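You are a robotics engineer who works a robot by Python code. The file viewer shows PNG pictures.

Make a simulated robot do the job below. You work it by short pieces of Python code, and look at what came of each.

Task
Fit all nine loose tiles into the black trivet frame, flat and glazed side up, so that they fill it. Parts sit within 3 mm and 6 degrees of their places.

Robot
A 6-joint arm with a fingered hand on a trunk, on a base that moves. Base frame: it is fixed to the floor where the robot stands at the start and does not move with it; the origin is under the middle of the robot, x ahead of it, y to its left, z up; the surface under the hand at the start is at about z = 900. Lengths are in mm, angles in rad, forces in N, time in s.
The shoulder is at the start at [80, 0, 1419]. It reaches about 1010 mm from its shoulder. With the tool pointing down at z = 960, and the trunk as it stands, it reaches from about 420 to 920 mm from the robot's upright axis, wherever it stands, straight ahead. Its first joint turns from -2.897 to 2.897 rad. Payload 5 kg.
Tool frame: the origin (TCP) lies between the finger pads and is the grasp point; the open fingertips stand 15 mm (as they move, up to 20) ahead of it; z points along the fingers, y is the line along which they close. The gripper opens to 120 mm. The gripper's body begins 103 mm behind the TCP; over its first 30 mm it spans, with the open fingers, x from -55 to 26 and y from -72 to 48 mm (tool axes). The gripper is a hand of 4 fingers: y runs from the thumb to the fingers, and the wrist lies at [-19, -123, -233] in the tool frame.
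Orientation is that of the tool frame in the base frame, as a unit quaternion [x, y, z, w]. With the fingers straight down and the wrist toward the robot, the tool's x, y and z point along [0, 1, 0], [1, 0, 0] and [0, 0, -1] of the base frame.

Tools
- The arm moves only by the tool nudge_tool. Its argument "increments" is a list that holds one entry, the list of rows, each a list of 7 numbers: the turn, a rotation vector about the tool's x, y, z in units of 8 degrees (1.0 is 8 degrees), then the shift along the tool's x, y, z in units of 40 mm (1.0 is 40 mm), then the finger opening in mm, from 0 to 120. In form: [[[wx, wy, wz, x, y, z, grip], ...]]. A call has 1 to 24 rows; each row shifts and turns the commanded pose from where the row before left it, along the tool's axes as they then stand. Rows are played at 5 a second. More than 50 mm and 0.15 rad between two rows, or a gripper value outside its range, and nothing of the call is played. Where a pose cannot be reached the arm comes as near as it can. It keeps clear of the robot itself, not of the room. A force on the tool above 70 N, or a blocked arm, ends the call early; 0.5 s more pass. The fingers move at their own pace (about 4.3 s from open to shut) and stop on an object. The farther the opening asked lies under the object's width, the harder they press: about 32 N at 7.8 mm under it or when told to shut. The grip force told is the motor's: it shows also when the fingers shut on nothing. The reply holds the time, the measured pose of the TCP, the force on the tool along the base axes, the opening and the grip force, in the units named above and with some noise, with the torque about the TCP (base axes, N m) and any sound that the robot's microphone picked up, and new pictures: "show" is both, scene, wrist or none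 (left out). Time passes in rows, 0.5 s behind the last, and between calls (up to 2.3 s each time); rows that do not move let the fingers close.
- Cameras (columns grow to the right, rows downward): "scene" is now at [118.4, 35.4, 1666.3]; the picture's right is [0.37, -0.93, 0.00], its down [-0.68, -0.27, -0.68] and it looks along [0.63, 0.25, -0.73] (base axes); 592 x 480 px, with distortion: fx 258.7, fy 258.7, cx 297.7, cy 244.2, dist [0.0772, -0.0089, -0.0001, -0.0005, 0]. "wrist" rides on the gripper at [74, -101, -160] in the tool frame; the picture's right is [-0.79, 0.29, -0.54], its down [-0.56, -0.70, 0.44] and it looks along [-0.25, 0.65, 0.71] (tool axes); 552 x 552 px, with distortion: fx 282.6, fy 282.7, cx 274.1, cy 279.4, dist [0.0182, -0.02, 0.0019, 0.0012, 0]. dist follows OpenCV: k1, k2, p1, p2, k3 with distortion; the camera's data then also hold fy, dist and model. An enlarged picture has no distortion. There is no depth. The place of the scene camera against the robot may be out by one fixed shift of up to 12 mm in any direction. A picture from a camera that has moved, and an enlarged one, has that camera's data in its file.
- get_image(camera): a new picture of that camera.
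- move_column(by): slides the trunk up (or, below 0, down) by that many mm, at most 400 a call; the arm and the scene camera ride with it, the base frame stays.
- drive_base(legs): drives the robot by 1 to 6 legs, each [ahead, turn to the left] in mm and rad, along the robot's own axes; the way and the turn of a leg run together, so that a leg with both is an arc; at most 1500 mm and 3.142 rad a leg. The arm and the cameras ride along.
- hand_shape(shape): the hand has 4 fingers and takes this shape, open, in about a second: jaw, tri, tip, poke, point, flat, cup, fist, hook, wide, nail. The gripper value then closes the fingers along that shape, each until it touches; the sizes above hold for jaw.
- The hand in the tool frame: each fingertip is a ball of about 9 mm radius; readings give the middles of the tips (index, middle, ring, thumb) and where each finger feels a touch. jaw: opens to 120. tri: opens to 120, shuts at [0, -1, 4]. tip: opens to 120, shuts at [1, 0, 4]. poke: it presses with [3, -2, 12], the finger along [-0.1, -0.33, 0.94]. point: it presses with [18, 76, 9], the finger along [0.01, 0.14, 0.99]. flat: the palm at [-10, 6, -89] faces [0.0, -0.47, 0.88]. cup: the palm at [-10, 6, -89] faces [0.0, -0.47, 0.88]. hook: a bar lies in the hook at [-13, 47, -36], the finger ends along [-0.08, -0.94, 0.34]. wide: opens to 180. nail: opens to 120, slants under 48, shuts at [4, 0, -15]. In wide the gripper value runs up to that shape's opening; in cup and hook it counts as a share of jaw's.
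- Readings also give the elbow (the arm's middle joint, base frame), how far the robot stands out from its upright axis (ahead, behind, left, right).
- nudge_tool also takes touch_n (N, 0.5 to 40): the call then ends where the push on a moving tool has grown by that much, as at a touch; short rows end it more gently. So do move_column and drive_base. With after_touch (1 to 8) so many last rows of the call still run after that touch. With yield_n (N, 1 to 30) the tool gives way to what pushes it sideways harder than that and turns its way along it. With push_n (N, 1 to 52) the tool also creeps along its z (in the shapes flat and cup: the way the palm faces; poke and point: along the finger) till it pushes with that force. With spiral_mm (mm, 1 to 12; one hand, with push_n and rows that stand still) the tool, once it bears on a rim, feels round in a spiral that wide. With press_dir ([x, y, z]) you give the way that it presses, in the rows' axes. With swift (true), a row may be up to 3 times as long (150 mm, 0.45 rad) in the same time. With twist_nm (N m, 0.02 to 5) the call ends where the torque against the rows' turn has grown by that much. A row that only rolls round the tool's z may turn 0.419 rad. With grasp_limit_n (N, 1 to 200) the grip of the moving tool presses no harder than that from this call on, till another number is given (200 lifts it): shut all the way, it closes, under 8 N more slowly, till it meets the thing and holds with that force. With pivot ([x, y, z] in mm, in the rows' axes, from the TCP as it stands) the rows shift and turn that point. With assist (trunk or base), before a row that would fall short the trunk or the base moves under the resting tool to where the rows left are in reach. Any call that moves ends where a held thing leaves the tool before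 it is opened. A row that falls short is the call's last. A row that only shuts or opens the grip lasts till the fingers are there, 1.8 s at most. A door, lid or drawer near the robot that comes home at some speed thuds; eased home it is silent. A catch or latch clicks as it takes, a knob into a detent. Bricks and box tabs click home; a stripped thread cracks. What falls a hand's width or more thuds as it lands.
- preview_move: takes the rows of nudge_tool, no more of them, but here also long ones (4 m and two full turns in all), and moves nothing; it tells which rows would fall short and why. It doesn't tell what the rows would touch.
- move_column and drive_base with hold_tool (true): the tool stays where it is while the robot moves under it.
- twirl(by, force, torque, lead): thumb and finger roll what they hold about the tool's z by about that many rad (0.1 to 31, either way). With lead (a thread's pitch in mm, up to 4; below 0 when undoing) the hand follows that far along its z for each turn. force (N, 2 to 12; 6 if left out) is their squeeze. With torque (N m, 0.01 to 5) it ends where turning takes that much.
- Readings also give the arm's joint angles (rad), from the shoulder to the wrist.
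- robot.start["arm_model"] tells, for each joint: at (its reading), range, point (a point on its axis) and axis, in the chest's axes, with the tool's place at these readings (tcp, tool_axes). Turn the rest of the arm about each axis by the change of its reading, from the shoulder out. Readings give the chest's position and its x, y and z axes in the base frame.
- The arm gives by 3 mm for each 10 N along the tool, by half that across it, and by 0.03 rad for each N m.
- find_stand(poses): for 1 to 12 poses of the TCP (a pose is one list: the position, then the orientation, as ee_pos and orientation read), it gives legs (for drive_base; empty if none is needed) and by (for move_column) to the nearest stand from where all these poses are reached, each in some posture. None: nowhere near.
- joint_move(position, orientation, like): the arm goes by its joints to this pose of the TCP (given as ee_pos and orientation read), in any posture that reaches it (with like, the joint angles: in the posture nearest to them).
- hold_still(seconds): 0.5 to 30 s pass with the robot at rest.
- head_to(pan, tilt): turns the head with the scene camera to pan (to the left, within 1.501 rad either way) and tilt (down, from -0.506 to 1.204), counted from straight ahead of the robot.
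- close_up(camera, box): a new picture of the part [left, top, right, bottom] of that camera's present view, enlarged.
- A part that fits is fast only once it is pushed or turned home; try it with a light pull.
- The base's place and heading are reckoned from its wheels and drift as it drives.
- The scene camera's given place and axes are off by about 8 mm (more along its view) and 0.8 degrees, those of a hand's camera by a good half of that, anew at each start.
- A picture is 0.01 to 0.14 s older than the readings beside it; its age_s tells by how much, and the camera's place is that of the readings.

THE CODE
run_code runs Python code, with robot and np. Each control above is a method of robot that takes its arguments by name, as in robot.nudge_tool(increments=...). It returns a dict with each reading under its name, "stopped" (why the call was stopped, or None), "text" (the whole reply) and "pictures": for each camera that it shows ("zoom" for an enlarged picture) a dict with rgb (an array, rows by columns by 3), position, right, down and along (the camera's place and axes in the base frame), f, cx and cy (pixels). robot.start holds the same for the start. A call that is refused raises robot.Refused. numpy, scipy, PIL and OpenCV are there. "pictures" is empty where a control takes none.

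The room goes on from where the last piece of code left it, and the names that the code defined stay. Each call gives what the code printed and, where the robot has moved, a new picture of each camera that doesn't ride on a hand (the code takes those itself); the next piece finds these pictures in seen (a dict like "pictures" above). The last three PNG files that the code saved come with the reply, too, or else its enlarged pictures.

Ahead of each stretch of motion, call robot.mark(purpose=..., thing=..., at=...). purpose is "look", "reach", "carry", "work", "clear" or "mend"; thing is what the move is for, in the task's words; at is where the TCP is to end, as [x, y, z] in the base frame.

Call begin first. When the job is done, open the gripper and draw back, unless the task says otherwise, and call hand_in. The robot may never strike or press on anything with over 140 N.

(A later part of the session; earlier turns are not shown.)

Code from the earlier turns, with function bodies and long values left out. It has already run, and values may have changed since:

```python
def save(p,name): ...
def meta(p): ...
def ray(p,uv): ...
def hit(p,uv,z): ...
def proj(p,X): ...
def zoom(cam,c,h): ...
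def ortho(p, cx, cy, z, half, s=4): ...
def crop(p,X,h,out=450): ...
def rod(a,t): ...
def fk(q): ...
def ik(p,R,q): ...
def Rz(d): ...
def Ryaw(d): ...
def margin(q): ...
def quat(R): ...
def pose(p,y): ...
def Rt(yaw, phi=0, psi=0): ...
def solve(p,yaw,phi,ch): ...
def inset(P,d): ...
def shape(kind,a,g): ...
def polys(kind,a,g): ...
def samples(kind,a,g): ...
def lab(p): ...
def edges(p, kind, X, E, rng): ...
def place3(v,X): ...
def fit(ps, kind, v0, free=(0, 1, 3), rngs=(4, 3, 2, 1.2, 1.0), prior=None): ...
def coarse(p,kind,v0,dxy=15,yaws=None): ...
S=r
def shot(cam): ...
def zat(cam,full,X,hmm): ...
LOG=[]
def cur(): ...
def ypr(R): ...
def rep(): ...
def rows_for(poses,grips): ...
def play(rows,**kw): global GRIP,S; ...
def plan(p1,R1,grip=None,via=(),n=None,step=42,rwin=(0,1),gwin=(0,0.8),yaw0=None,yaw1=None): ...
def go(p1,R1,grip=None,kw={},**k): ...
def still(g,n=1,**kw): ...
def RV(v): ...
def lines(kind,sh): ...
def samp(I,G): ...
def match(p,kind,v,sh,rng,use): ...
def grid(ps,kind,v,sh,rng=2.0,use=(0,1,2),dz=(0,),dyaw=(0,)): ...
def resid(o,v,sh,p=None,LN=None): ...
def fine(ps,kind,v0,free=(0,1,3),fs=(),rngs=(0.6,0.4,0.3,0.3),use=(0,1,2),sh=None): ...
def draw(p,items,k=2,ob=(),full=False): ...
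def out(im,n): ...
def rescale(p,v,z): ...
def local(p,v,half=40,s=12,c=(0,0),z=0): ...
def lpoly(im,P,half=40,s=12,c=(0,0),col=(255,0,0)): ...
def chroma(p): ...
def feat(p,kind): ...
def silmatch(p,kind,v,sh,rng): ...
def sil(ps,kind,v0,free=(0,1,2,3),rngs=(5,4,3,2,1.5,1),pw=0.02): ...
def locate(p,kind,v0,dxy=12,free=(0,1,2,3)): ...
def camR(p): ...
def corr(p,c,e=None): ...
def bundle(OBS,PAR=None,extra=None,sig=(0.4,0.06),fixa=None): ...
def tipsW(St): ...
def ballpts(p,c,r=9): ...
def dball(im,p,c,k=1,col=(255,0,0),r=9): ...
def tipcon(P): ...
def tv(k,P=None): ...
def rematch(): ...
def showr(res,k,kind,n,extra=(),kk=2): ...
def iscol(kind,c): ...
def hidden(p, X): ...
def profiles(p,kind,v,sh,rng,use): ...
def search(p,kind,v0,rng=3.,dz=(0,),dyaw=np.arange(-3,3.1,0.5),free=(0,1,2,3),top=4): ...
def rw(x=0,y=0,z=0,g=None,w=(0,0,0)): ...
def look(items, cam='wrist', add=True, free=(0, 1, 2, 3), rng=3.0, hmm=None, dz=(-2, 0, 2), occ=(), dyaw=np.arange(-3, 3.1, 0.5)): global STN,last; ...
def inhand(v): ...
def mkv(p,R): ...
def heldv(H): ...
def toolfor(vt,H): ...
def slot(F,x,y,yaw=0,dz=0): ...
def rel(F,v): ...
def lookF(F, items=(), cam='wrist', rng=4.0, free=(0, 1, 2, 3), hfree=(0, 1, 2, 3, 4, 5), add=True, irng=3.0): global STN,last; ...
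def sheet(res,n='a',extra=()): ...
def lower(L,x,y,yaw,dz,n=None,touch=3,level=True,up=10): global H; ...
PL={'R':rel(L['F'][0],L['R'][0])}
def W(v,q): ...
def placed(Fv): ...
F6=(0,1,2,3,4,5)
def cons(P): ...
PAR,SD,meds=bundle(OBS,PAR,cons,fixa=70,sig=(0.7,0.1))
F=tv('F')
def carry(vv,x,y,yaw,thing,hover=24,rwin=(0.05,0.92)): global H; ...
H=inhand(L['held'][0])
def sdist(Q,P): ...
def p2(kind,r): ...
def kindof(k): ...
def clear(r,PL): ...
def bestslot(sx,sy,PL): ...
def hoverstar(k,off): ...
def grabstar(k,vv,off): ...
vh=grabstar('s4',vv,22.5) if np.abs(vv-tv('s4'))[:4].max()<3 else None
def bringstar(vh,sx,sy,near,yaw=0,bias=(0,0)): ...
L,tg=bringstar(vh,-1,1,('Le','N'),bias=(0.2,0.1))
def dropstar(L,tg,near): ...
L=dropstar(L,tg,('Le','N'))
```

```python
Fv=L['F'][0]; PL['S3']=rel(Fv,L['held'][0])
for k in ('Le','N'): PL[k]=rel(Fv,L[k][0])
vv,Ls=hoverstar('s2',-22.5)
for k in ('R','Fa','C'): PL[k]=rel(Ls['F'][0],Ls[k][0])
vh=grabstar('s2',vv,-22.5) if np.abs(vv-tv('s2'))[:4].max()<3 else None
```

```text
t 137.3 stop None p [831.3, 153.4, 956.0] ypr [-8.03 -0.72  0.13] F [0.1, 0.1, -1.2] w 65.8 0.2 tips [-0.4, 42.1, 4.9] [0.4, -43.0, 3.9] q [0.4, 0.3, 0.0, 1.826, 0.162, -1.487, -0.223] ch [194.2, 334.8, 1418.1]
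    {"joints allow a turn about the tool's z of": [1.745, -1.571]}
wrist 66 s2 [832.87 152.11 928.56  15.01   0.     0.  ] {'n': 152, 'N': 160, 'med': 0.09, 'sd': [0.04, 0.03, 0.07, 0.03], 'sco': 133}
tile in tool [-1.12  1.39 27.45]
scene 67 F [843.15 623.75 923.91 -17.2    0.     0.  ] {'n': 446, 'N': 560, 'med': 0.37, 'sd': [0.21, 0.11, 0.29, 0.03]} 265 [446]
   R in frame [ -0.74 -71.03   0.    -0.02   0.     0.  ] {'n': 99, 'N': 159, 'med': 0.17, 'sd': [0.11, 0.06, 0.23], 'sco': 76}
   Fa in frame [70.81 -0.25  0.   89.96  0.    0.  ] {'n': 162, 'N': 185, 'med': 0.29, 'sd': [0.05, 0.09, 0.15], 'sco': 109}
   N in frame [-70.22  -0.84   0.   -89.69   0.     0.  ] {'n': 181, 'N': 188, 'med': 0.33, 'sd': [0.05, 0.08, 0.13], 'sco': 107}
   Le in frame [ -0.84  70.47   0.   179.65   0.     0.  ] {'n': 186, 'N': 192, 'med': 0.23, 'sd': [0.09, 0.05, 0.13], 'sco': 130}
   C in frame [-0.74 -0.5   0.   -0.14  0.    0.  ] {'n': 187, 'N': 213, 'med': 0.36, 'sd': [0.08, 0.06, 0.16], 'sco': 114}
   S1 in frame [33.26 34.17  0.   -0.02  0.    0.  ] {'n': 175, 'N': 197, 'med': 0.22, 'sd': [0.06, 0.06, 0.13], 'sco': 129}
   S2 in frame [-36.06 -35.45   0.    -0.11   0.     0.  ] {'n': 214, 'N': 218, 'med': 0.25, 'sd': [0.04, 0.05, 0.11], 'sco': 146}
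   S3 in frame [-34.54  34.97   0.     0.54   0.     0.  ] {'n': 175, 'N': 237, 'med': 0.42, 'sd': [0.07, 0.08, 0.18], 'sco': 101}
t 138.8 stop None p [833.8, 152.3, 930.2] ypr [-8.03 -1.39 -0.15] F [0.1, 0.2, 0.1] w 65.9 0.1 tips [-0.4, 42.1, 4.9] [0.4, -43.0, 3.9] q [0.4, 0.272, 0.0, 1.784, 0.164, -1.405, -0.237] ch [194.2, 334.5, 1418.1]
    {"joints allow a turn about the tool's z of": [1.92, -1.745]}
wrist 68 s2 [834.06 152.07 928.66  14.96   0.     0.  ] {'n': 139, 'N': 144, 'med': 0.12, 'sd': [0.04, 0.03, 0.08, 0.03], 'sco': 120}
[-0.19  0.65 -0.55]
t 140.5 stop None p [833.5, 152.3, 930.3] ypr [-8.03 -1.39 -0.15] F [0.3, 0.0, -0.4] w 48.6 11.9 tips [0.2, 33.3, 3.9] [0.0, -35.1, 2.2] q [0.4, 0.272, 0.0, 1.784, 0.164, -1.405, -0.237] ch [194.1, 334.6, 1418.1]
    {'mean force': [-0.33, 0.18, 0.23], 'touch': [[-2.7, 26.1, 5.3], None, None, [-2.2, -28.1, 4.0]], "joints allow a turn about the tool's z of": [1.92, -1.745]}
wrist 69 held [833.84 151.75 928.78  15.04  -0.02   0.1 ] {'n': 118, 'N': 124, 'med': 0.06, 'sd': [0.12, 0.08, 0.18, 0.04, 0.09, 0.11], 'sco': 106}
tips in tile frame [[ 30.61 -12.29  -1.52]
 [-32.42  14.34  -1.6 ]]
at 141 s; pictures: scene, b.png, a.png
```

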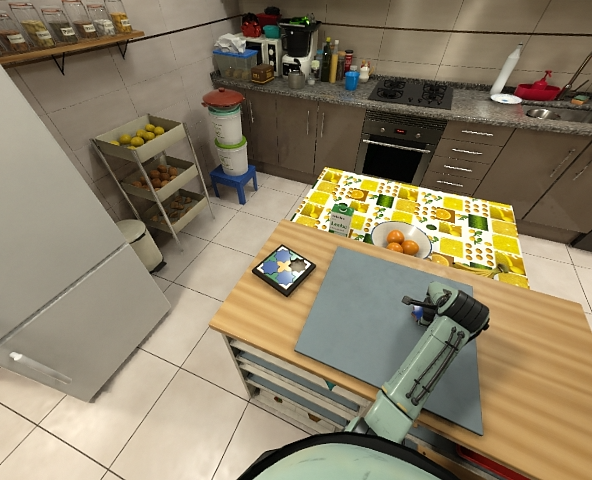

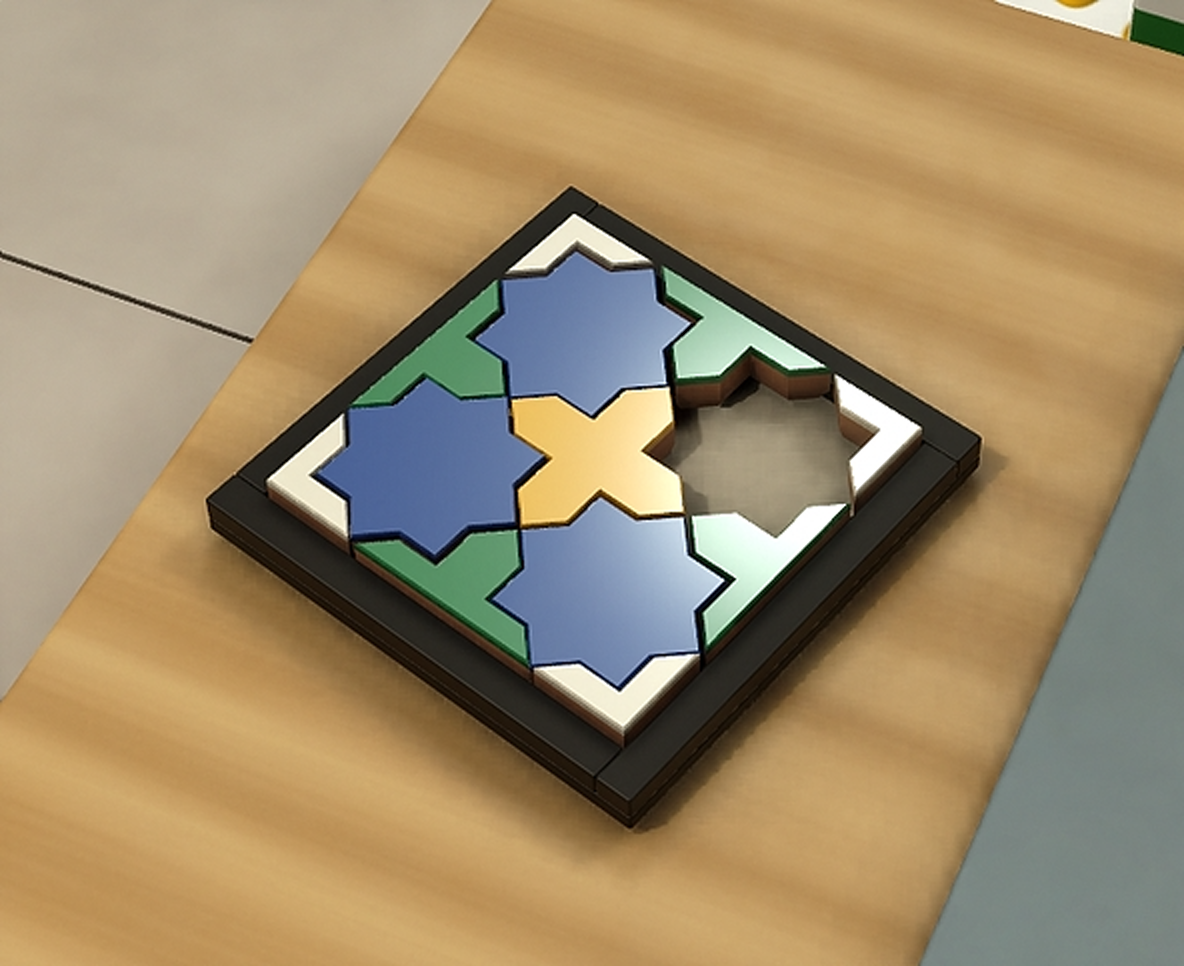

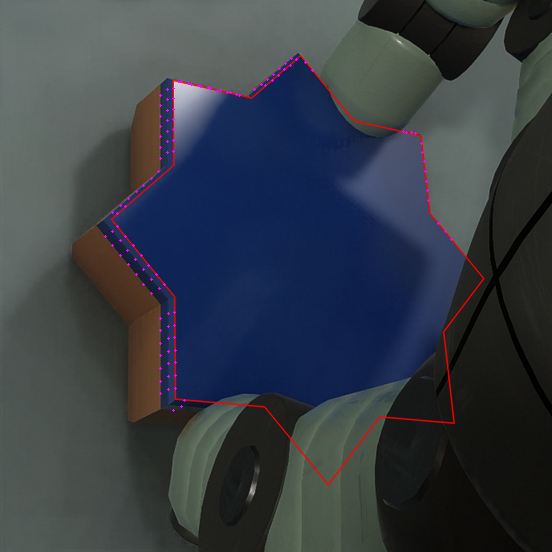

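```python
L,tg=bringstar(vh,1,-1,('C','S1'),yaw=45,bias=(0.3,0.1))
```

```text
[864.74 579.41 926.62] [ 5.25 -1.49 -0.11]
15 every row is in reach
fingertips at the last pose, as now bent (base frame): [[898.0, 582.0, 948.0], [860.0, 567.0, 1017.0], [858.0, 545.0, 1025.0], [830.0, 575.0, 948.0]]
t 144.0 stop None p [865.2, 578.5, 951.8] ypr [ 5.03 -1.39  0.18] F [-0.4, 0.3, -1.2] w 48.5 12.0 tips [0.2, 33.3, 3.9] [0.5, -35.2, 3.0] q [-0.436, 0.391, 0.0, 1.667, -0.211, -1.419, 0.304] ch [194.2, 334.8, 1418.1]
    {'touch': [[-0.9, 27.6, 5.3], None, None, [-1.3, -28.1, 4.2]], "joints allow a turn about the tool's z of": [1.92, -2.269]}
wrist 70 F [841.84 623.82 925.08 -17.19   0.     0.  ] {'n': 401, 'N': 422, 'med': 0.14, 'sd': [0.01, 0.01, 0.01, 0.0]} 335 [138, 140, 123]
   held in frame [ 34.27 -35.86  23.63  44.68  -0.04   0.54] {'n': 116, 'N': 128, 'med': 0.1, 'sd': [0.12, 0.05, 0.17, 0.05, 0.1, 0.1], 'sco': 103}
   C in frame [-0.62 -0.43  0.   -0.01  0.    0.  ] {'n': 243, 'N': 284, 'med': 0.15, 'sd': [0.01, 0.01, 0.02], 'sco': 172}
   S1 in frame [33.37 34.27  0.   -0.02  0.    0.  ] {'n': 185, 'N': 217, 'med': 0.22, 'sd': [0.01, 0.01, 0.03], 'sco': 128}
tips in tile frame [[ 31.58 -13.95   0.31]
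 [-31.6   12.49  -1.06]]
[ 34.95 -35.19   0.    45.43] 0.79
aim [866.03 578.96 943.19] [ 5.79 -1.9   0.01]
t 145.3 stop None p [865.9, 579.1, 943.0] ypr [ 6.   -1.93 -0.26] F [-0.7, -0.1, -0.8] w 48.5 11.9 tips [0.2, 33.3, 3.9] [0.5, -35.2, 3.0] q [-0.436, 0.382, 0.0, 1.651, -0.209, -1.386, 0.293] ch [194.1, 334.7, 1418.1]
    {'touch': [[-0.9, 27.4, 4.4], None, None, [-1.0, -27.7, 3.4]], "joints allow a turn about the tool's z of": [1.92, -2.269]}
wrist 71 F [841.08 622.77 925.16 -17.32   0.     0.  ] {'n': 376, 'N': 403, 'med': 0.21, 'sd': [0.01, 0.01, 0.02, 0.01]} 267 [120, 133, 123]
   held in frame [ 35.51 -34.61  15.77  45.67  -0.05  -0.12] {'n': 113, 'N': 126, 'med': 0.1, 'sd': [0.14, 0.05, 0.18, 0.05, 0.1, 0.11], 'sco': 99}
   C in frame [-0.58 -0.41  0.   -0.    0.    0.  ] {'n': 245, 'N': 284, 'med': 0.19, 'sd': [0.01, 0.01, 0.02], 'sco': 176}
   S1 in frame [33.39 34.29  0.   -0.01  0.    0.  ] {'n': 188, 'N': 217, 'med': 0.16, 'sd': [0.01, 0.01, 0.02], 'sco': 143}
at 145 s; pictures: scene, a.png
```

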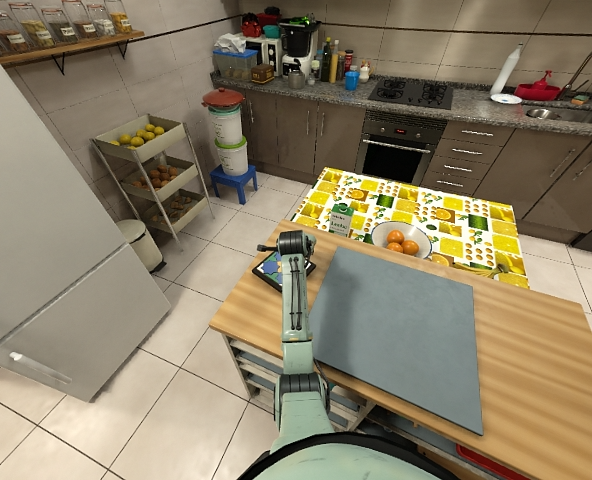

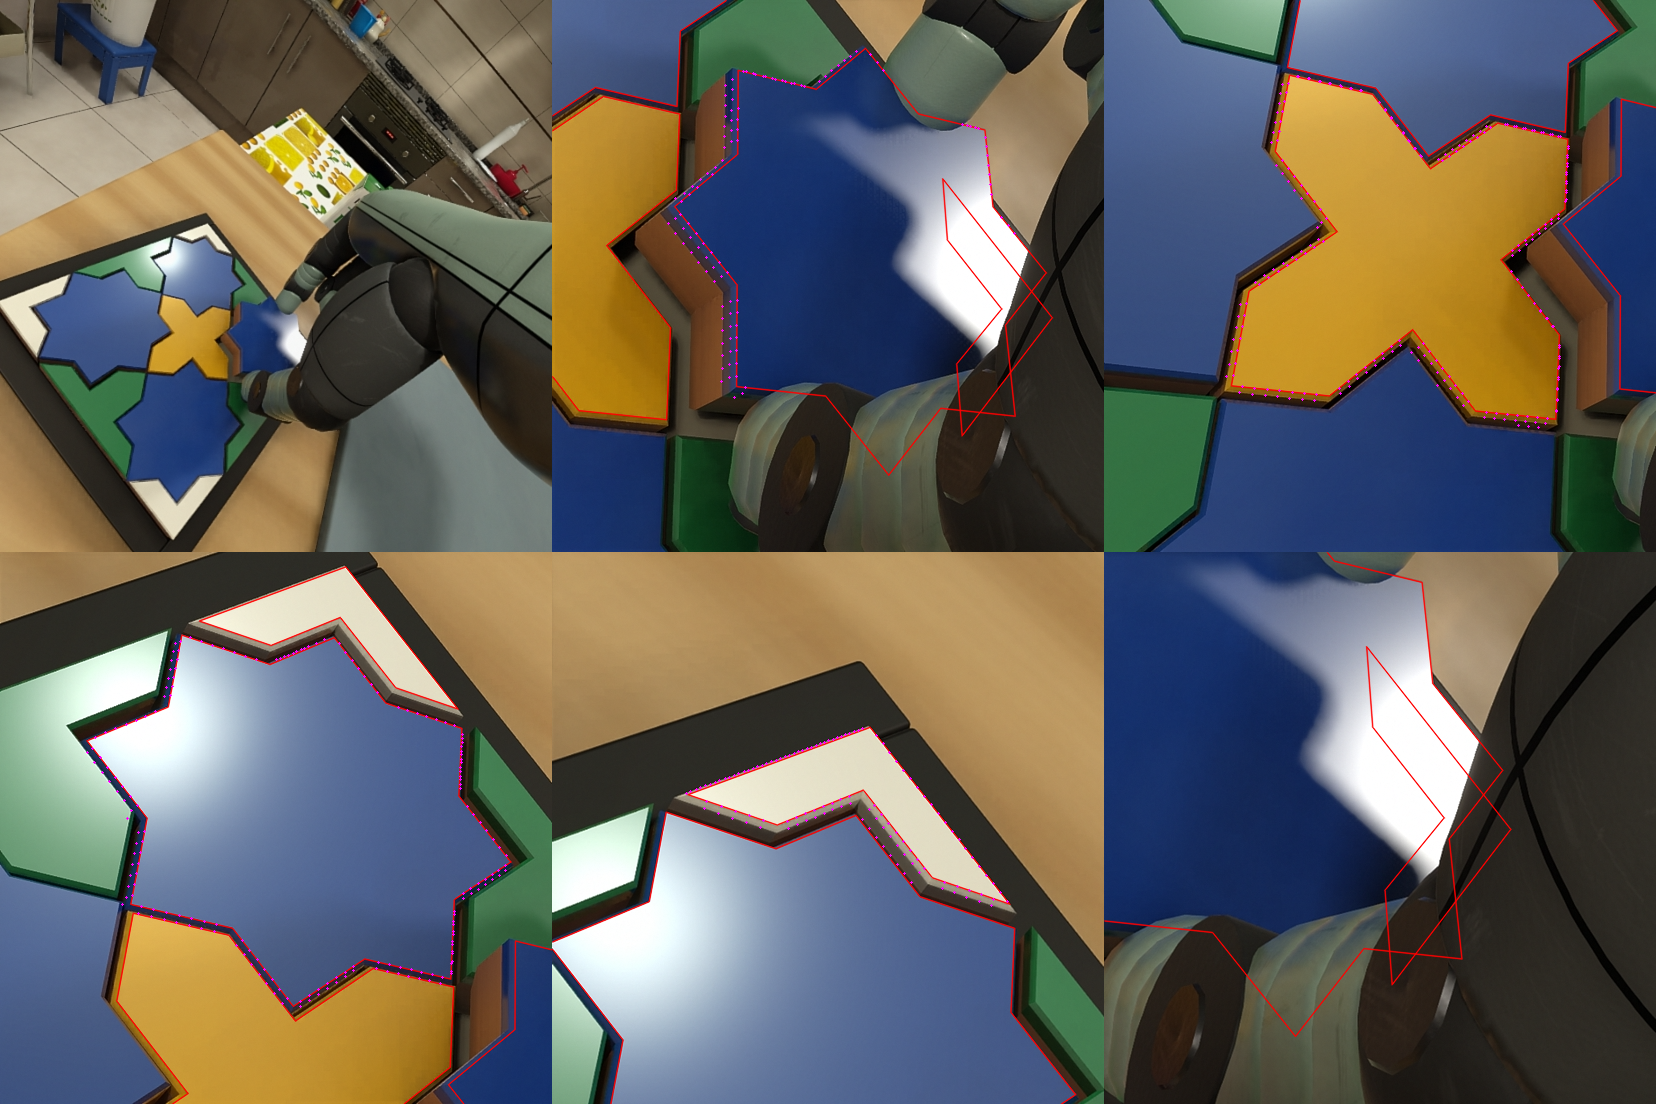

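```python
tg[3]=45.2
L=dropstar(L,tg,('C','S3'))
```

```text
dz 13.266082076224999
aim [865.19 578.7  940.5 ] [ 5.53 -1.93 -0.26]
t 146.3 stop None p [865.2, 579.2, 942.1] ypr [ 5.43 -1.93 -0.25] F [-0.4, 0.2, -0.7] w 48.2 12.0 tips [0.2, 33.3, 3.9] [0.2, -35.1, 4.4] q [-0.438, 0.379, 0.0, 1.651, -0.216, -1.384, 0.304] ch [194.2, 334.8, 1418.1]
    {'touch': [[-0.8, 27.3, 5.3], None, None, [-1.6, -29.3, 4.0]], "joints allow a turn about the tool's z of": [1.92, -2.269]}
wrist 72 F [841.82 623.77 925.48 -17.24   0.     0.  ] {'n': 402, 'N': 419, 'med': 0.15, 'sd': [0.01, 0.01, 0.01, 0.0]} 319 [130, 139, 133]
   held in frame [ 34.67 -35.47  13.    45.49  -0.14  -0.5 ] {'n': 116, 'N': 126, 'med': 0.08, 'sd': [0.13, 0.05, 0.18, 0.05, 0.1, 0.11], 'sco': 102}
t 147.7 stop None p [865.0, 579.1, 942.1] ypr [ 5.43 -1.93 -0.25] F [-0.3, -0.2, 0.0] w 61.3 0.0 tips [-0.6, 39.3, 5.4] [-0.1, -42.1, 4.6] q [-0.438, 0.379, 0.0, 1.651, -0.216, -1.384, 0.304] ch [194.1, 334.7, 1418.1]
    {'mean force': [0.21, -0.17, 0.5], 'touch': [None, None, None, [5.1, -46.8, 15.2]], "joints allow a turn about the tool's z of": [1.92, -2.269]}
wrist 73 F [841.81 623.8  925.47 -17.24   0.     0.  ] {'n': 424, 'N': 446, 'med': 0.15, 'sd': [0.01, 0.01, 0.01, 0.0]} 341 [129, 34, 132, 129]
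   held in frame [ 33.38 -35.09   0.57  44.93  -0.11   0.31] {'n': 100, 'N': 135, 'med': 0.14, 'sd': [0.12, 0.05, 0.19, 0.04, 0.1, 0.12], 'sco': 79}
   C in frame [-0.64 -0.48  0.   -0.01  0.    0.  ] {'n': 231, 'N': 265, 'med': 0.12, 'sd': [0.01, 0.01, 0.02], 'sco': 183}
   S3 in frame [-34.7   35.35   0.    -0.24   0.     0.  ] {'n': 226, 'N': 252, 'med': 0.31, 'sd': [0.01, 0.01, 0.03], 'sco': 151}
at 148 s; pictures: scene, a.png
```

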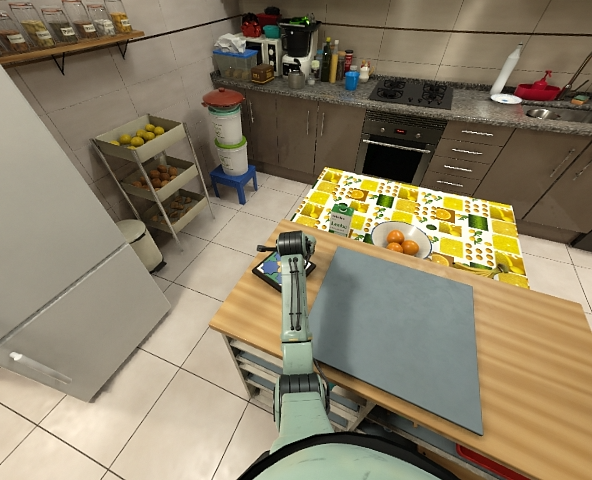

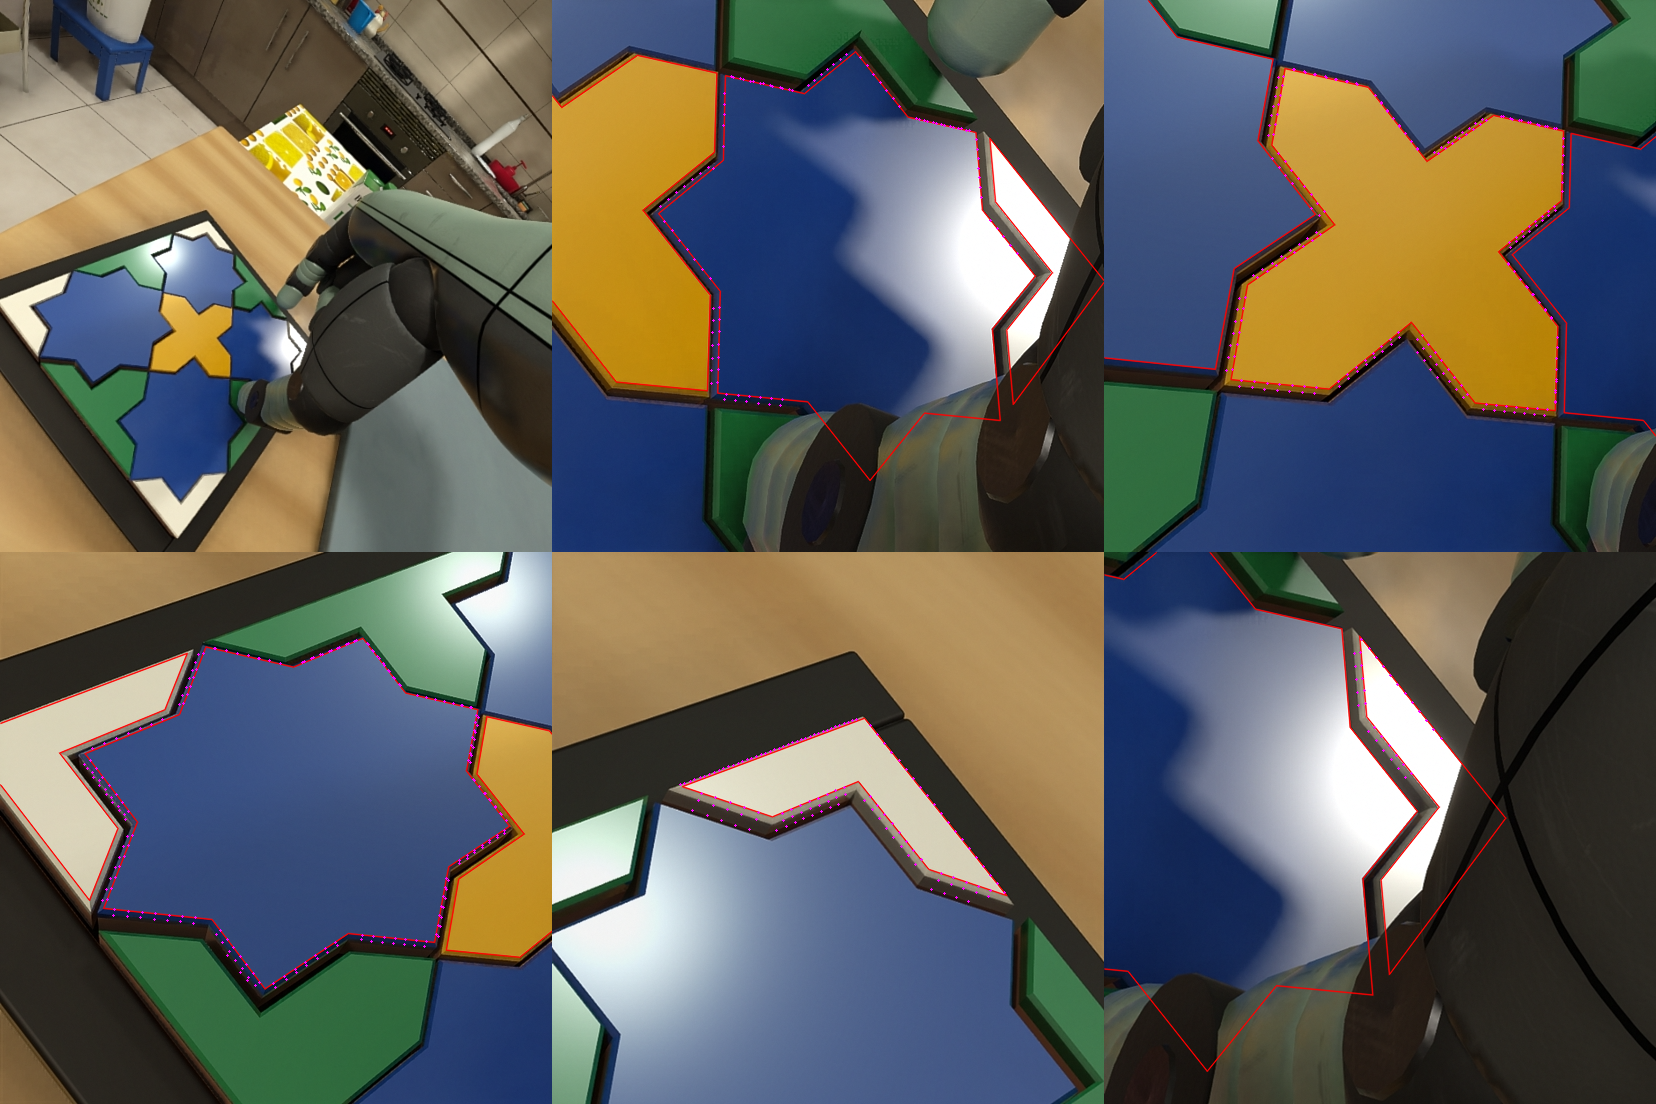

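```python
Fv=L['F'][0]; PL['S4']=rel(Fv,L['held'][0])
def audit(L):
    Fv=L['F'][0]
    for k in PL:
        if k in L:
            v,p,ob,kind=L[k]; v6,inf,ob=search(p,kind,v,1.0,dz=(-1,0,1,2),free=F6,dyaw=(-.5,0,.5)); v4,i4,_=search(p,kind,v,1.0,dz=(-1,0,1,2),dyaw=(-.5,0,.5))
            print(k,'6dof',rel(Fv,v6),inf['med'],inf.get('sco'),inf['n'],'| 4dof',rel(Fv,v4)[:4],i4['med'])
L=lookF(Fv,placed(Fv),rng=3,irng=1.5,free=F6,add=False); audit(L)
out(draw(L['S3'][1],[],2),'a'); out(draw(L['S2'][1],[],2),'b')
```

```text
wrist 74 F [841.81 623.77 925.44 -17.22   0.08  -0.01] {'n': 420, 'N': 444, 'med': 0.14, 'sd': [0.01, 0.01, 0.02, 0.01, 0.02, 0.01]} 345 [129, 40, 132, 119]
   R in frame [ -0.9  -70.78  -0.     0.    -0.    -0.  ] {'n': 88, 'N': 130, 'med': 0.1, 'sd': [0.03, 0.02, 0.05], 'sco': 77}
   Fa in frame [70.81 -0.1  -0.   90.01  0.   -0.  ] {'n': 201, 'N': 201, 'med': 0.08, 'sd': [0.01, 0.01, 0.02], 'sco': 187}
   N in frame [-70.38  -0.74   0.   -89.62   0.    -0.  ] {'n': 170, 'N': 202, 'med': 0.18, 'sd': [0.01, 0.02, 0.03], 'sco': 138}
   Le in frame [ -0.55  70.44   0.   179.68   0.     0.  ] {'n': 198, 'N': 210, 'med': 0.27, 'sd': [0.02, 0.01, 0.03], 'sco': 127}
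   C in frame [-0.63 -0.45 -0.   -0.    0.   -0.  ] {'n': 238, 'N': 270, 'med': 0.13, 'sd': [0.01, 0.01, 0.02], 'sco': 179}
   S1 in frame [33.36 34.26  0.   -0.01  0.   -0.  ] {'n': 182, 'N': 209, 'med': 0.17, 'sd': [0.01, 0.01, 0.03], 'sco': 139}
   S2 in frame [-35.88 -35.32   0.    -0.18   0.    -0.  ] {'n': 202, 'N': 224, 'med': 0.18, 'sd': [0.01, 0.01, 0.03], 'sco': 136}
   S3 in frame [-34.7   35.36   0.    -0.25   0.     0.  ] {'n': 232, 'N': 252, 'med': 0.28, 'sd': [0.01, 0.01, 0.03], 'sco': 152}
   S4 in frame [ 33.82 -35.13   0.    45.01  -0.    -0.  ] {'n': 103, 'N': 135, 'med': 0.22, 'sd': [0.02, 0.02, 0.04], 'sco': 75}
R 6dof [ -0.98 -70.73   0.22  -0.03  -0.13  -0.06] 0.07 78 89 | 4dof [ -1.01 -70.72   0.22  -0.01] 0.09
Fa 6dof [70.8  -0.1   0.03 90.   -0.01 -0.06] 0.06 188 201 | 4dof [70.75 -0.1   0.07 90.01] 0.08
N 6dof [-70.49  -0.67   0.89 -89.78  -1.11   0.83] 0.19 149 169 | 4dof [-70.44  -0.75   0.45 -89.61] 0.21
Le 6dof [ -0.62  70.39   0.1  179.66  -0.15  -0.01] 0.28 126 199 | 4dof [ -0.6   70.4    0.09 179.68] 0.28
C 6dof [-0.68 -0.45  0.12 -0.01 -0.06  0.08] 0.11 183 239 | 4dof [-0.67 -0.45  0.11 -0.01] 0.11
S1 6dof [33.31 34.24  0.1   0.01  0.03 -0.08] 0.12 145 186 | 4dof [33.24 34.21  0.2   0.01] 0.13
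S2 6dof [-36.62 -34.55   1.95  -0.07  -0.38   0.98] 0.27 113 188 | 4dof [-35.91 -35.28   0.25  -0.2 ] 0.22
S3 6dof [-34.69  35.37  -0.03  -0.24   0.11  -0.08] 0.28 154 233 | 4dof [-34.7   35.36  -0.01  -0.25] 0.28
S4 6dof [ 32.73 -34.76   1.07  44.15  -0.9   -0.44] 0.25 67 100 | 4dof [ 32.42 -35.03   1.59  44.93] 0.4
at 148 s; pictures: a.png, b.png
```

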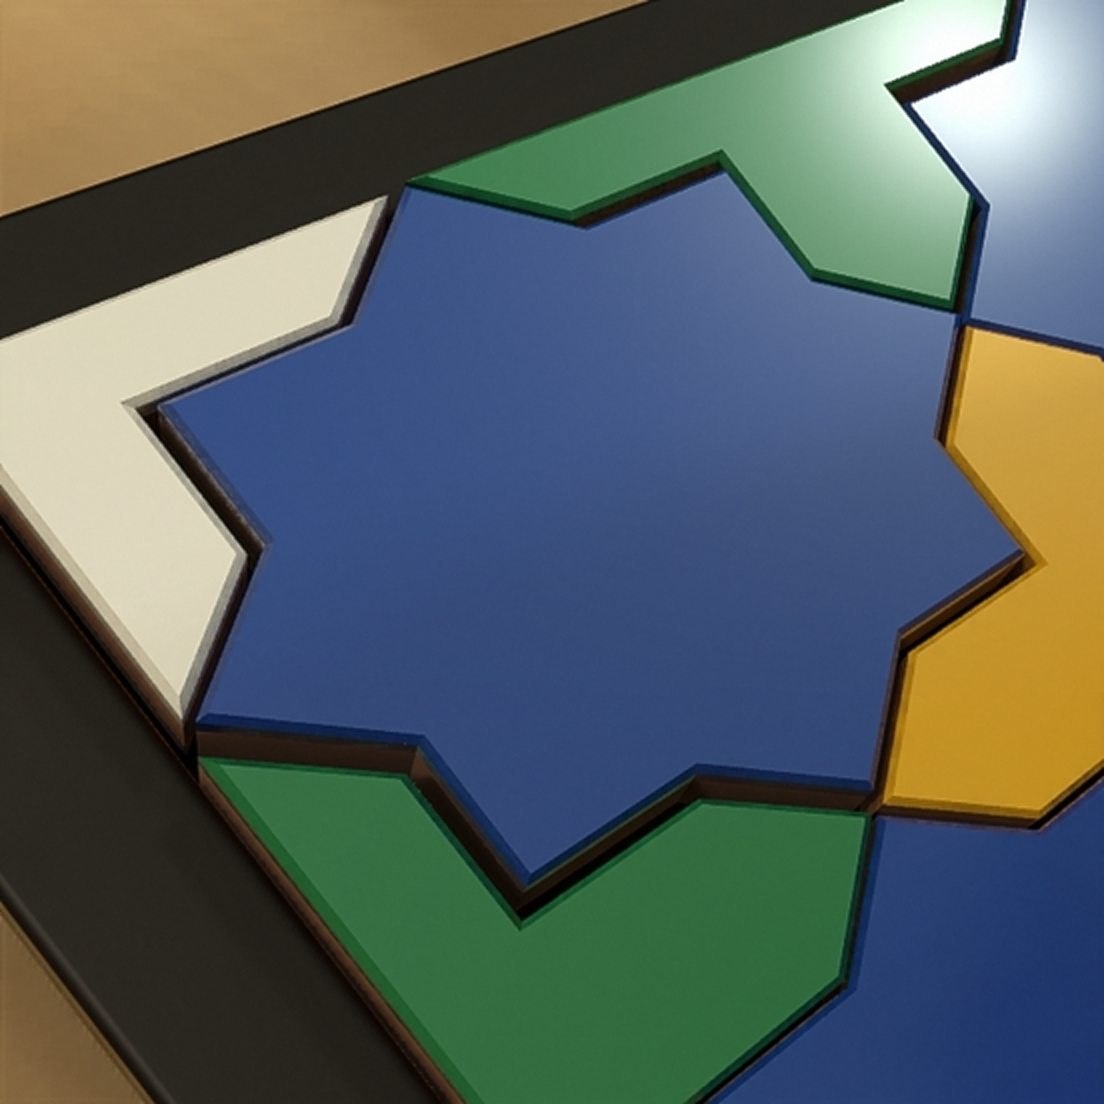

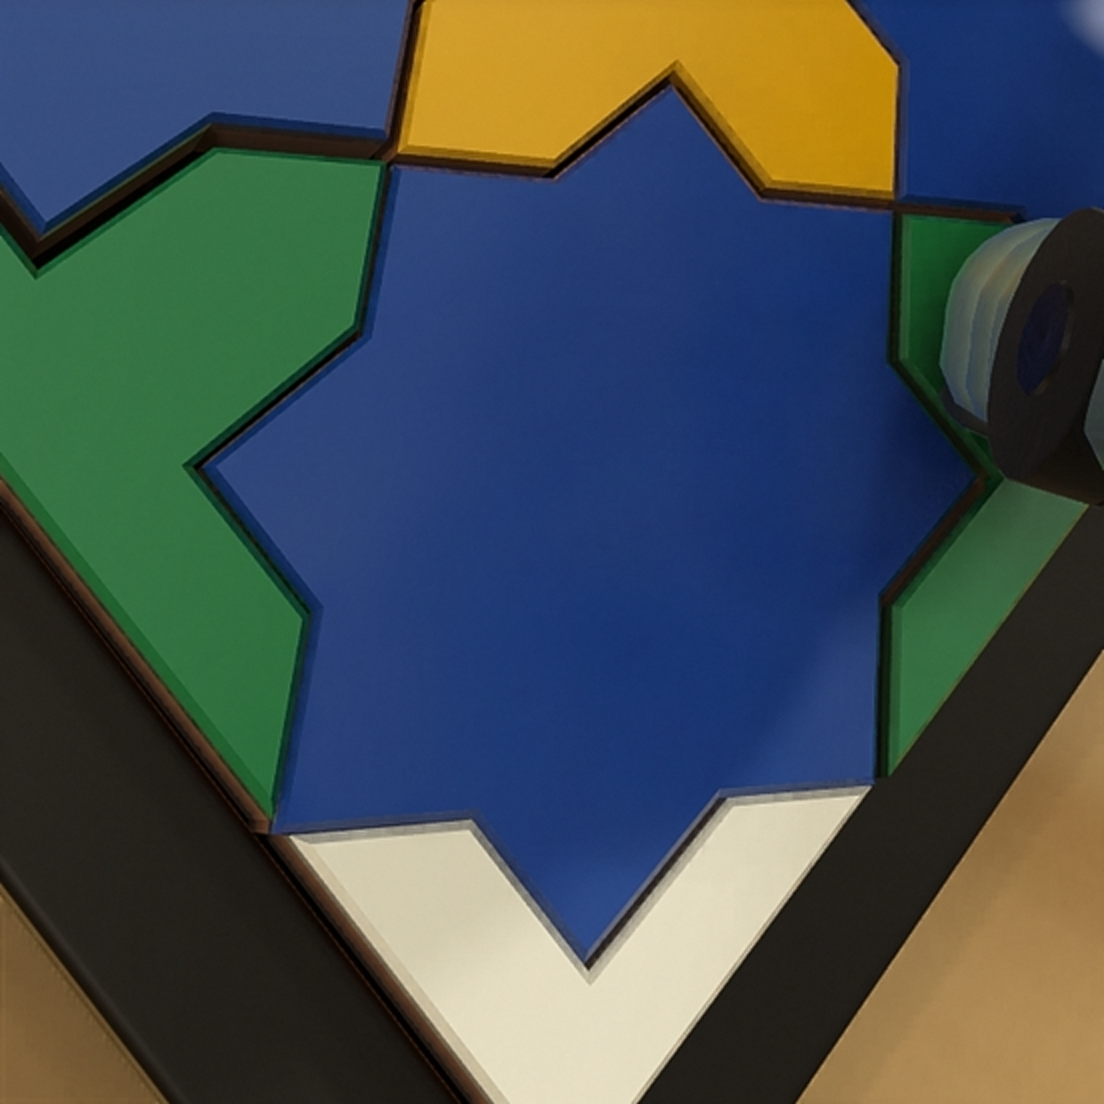

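```python
for k in PL: PL[k]=rel(L['F'][0],L[k][0])
p0=cur()[0]; pe=np.array([850,470,1070.])
robot.mark(purpose='clear',thing='trivet frame with tiles',at=pe.tolist())
go(pe,Ryaw(5.4),120,via=[p0+[0,0,70]],n=10,gwin=(0.12,1),rwin=(0.12,1))
Ls=lookF(F,placed(F),cam='scene',rng=3,add=False,irng=1.0); out(draw(Ls['F'][1][0],[],2),'b')
Lw=lookF(F,placed(F),rng=4,irng=1.0,free=F6,add=False)
NOM=dict(R=(0,-70,0),Fa=(70,0,90),N=(-70,0,-90),Le=(0,70,180),C=(0,0,0),S1=(35,35,0),S2=(-35,-35,0),S3=(-35,35,0),S4=(35,-35,45))
for k,n in NOM.items():
    o=[]
    for X in (Ls,Lw):
        r_=rel(X['F'][0],X[k][0]); o.append((round(float(np.linalg.norm(r_[:2]-n[:2])),2),round(float((r_[3]-n[2]+180)%360-180),2)))
    v,p,ob,kind=Lw[k]; v6,inf,_=fine(p,kind,v,F6,rngs=(0.3,0.3),use=(0,1))
    print(k,'off mm/deg scene,wrist',o,'height,tilt',rel(Lw['F'][0],v6)[[2,4,5]],inf.get('med'))
pz=corr(zat('wrist',Lw['full'],F,115),PAR['wrist']); out(local(pz,Lw['F'][0],92,5.5),'a')
print([l['text'] for l in LOG if 'sound' in l['text'] or 'thud' in l['text']])
```

```text
t 150.2 stop None p [851.0, 470.2, 1068.3] ypr [ 5.68 -0.32 -0.02] F [-0.6, -0.3, 0.7] w 111.9 0.0 tips [-0.2, 65.2, 3.8] [-0.7, -66.6, 2.8] q [-0.23, 0.456, 0.0, 1.972, -0.08, -1.782, 0.082] ch [194.1, 334.8, 1418.1]
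    {"joints allow a turn about the tool's z of": [0.873, -1.222]}
scene 75 F [842.77 623.64 924.28 -17.2    0.     0.  ] {'n': 460, 'N': 574, 'med': 0.4, 'sd': [0.21, 0.12, 0.3, 0.03]} 269 [460]
   R in frame [ -0.96 -70.74   0.     0.2    0.     0.  ] {'n': 109, 'N': 154, 'med': 0.33, 'sd': [0.12, 0.07, 0.24], 'sco': 65}
   Fa in frame [70.73 -0.35  0.   89.91  0.    0.  ] {'n': 134, 'N': 176, 'med': 0.21, 'sd': [0.05, 0.09, 0.16], 'sco': 101}
   N in frame [-70.22  -0.79   0.   -89.66   0.     0.  ] {'n': 206, 'N': 211, 'med': 0.38, 'sd': [0.05, 0.07, 0.12], 'sco': 117}
   Le in frame [ -0.74  70.47   0.   179.67   0.     0.  ] {'n': 191, 'N': 199, 'med': 0.21, 'sd': [0.08, 0.05, 0.13], 'sco': 136}
   C in frame [-0.81 -0.58  0.   -0.23  0.    0.  ] {'n': 194, 'N': 204, 'med': 0.33, 'sd': [0.06, 0.05, 0.13], 'sco': 120}
   S1 in frame [33.29 34.19  0.   -0.02  0.    0.  ] {'n': 174, 'N': 197, 'med': 0.2, 'sd': [0.06, 0.05, 0.13], 'sco': 130}
   S2 in frame [-36.01 -35.42   0.    -0.09   0.     0.  ] {'n': 208, 'N': 215, 'med': 0.25, 'sd': [0.04, 0.05, 0.11], 'sco': 146}
   S3 in frame [-34.81  35.09   0.    -0.     0.     0.  ] {'n': 165, 'N': 235, 'med': 0.33, 'sd': [0.06, 0.06, 0.14], 'sco': 107}
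   S4 in frame [ 33.71 -35.32   0.    44.99   0.     0.  ] {'n': 183, 'N': 203, 'med': 0.19, 'sd': [0.05, 0.04, 0.11], 'sco': 124}
wrist 76 F [841.79 623.7  925.36 -17.18   0.09  -0.05] {'n': 433, 'N': 464, 'med': 0.16, 'sd': [0.01, 0.02, 0.08, 0.01, 0.03, 0.06]} 305 [154, 160, 119]
   R in frame [ -0.92 -70.77  -0.    -0.02   0.    -0.  ] {'n': 218, 'N': 253, 'med': 0.16, 'sd': [0.01, 0.01, 0.03], 'sco': 138}
   Fa in frame [70.76 -0.09  0.   90.03  0.   -0.  ] {'n': 233, 'N': 239, 'med': 0.21, 'sd': [0.01, 0.01, 0.03], 'sco': 151}
   N in frame [-70.39  -0.73  -0.   -89.72  -0.    -0.  ] {'n': 36, 'N': 41, 'med': 0.08, 'sd': [0.05, 0.13, 0.32], 'sco': 31}
   Le in frame [ -0.55  70.4    0.   179.69   0.    -0.  ] {'n': 146, 'N': 181, 'med': 0.16, 'sd': [0.02, 0.01, 0.04], 'sco': 119}
   C in frame [-0.62 -0.49  0.   -0.01  0.   -0.  ] {'n': 256, 'N': 278, 'med': 0.08, 'sd': [0.01, 0.01, 0.02], 'sco': 197}
   S1 in frame [33.4  34.23  0.   -0.03  0.   -0.  ] {'n': 208, 'N': 216, 'med': 0.15, 'sd': [0.01, 0.01, 0.03], 'sco': 156}
   S2 in frame [-35.86 -35.35   0.    -0.13   0.    -0.  ] {'n': 169, 'N': 189, 'med': 0.15, 'sd': [0.01, 0.01, 0.03], 'sco': 133}
   S3 in frame [-34.61  35.37  -0.    -0.38   0.    -0.  ] {'n': 79, 'N': 122, 'med': 0.2, 'sd': [0.04, 0.02, 0.08], 'sco': 59}
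   S4 in frame [ 33.82 -35.16   0.    44.94   0.    -0.  ] {'n': 195, 'N': 252, 'med': 0.2, 'sd': [0.01, 0.01, 0.03], 'sco': 136}
R off mm/deg scene,wrist [(1.21, 0.2), (1.2, -0.02)] height,tilt [ 1.41 -0.69  0.41] 0.23
Fa off mm/deg scene,wrist [(0.81, -0.09), (0.77, 0.03)] height,tilt [ 0.19 -0.16  0.16] 0.18
N off mm/deg scene,wrist [(0.82, 0.34), (0.83, 0.28)] height,tilt [ 2.48 -0.38  0.88] 0.02
Le off mm/deg scene,wrist [(0.88, -0.33), (0.68, -0.31)] height,tilt [-0.16  0.25 -0.07] 0.17
C off mm/deg scene,wrist [(1.0, -0.23), (0.79, -0.01)] height,tilt [ 0.15 -0.04 -0.  ] 0.06
S1 off mm/deg scene,wrist [(1.89, -0.02), (1.77, -0.03)] height,tilt [ 0.15  0.07 -0.16] 0.16
S2 off mm/deg scene,wrist [(1.09, -0.09), (0.93, -0.13)] height,tilt [ 0.    0.06 -0.2 ] 0.18
S3 off mm/deg scene,wrist [(0.21, -0.0), (0.54, -0.38)] height,tilt [ 1.87 -0.45  0.55] 0.1
S4 off mm/deg scene,wrist [(1.33, -0.01), (1.19, -0.06)] height,tilt [-0.07 -0.12 -0.08] 0.13
[]
at 151 s; pictures: scene, b.png, a.png
```

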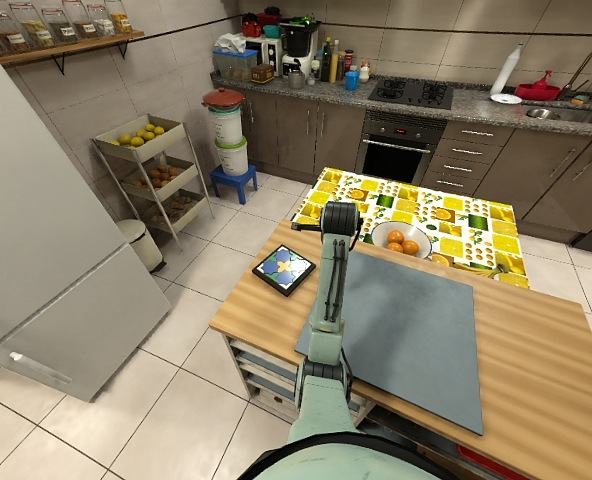

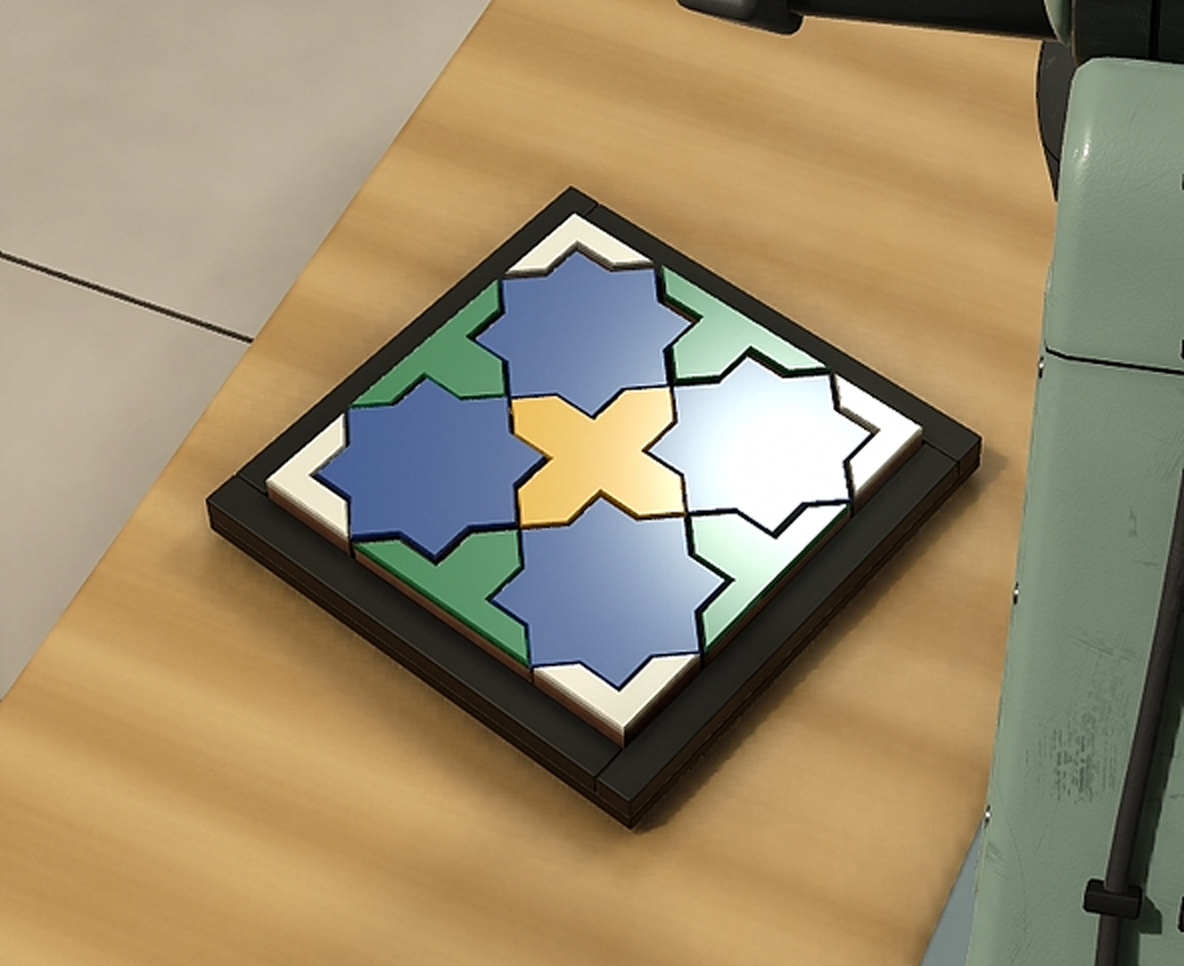

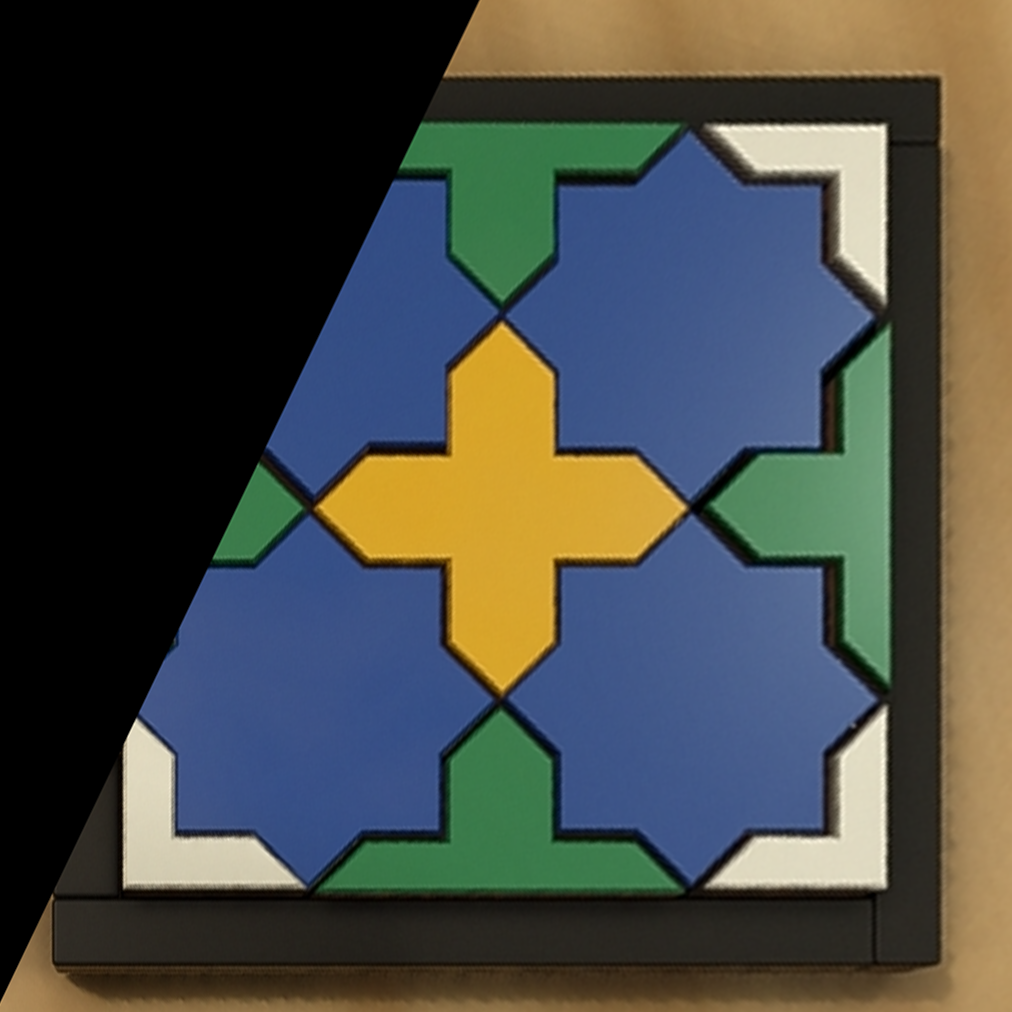

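Request:
hand_in()

```text
Handed in.
```

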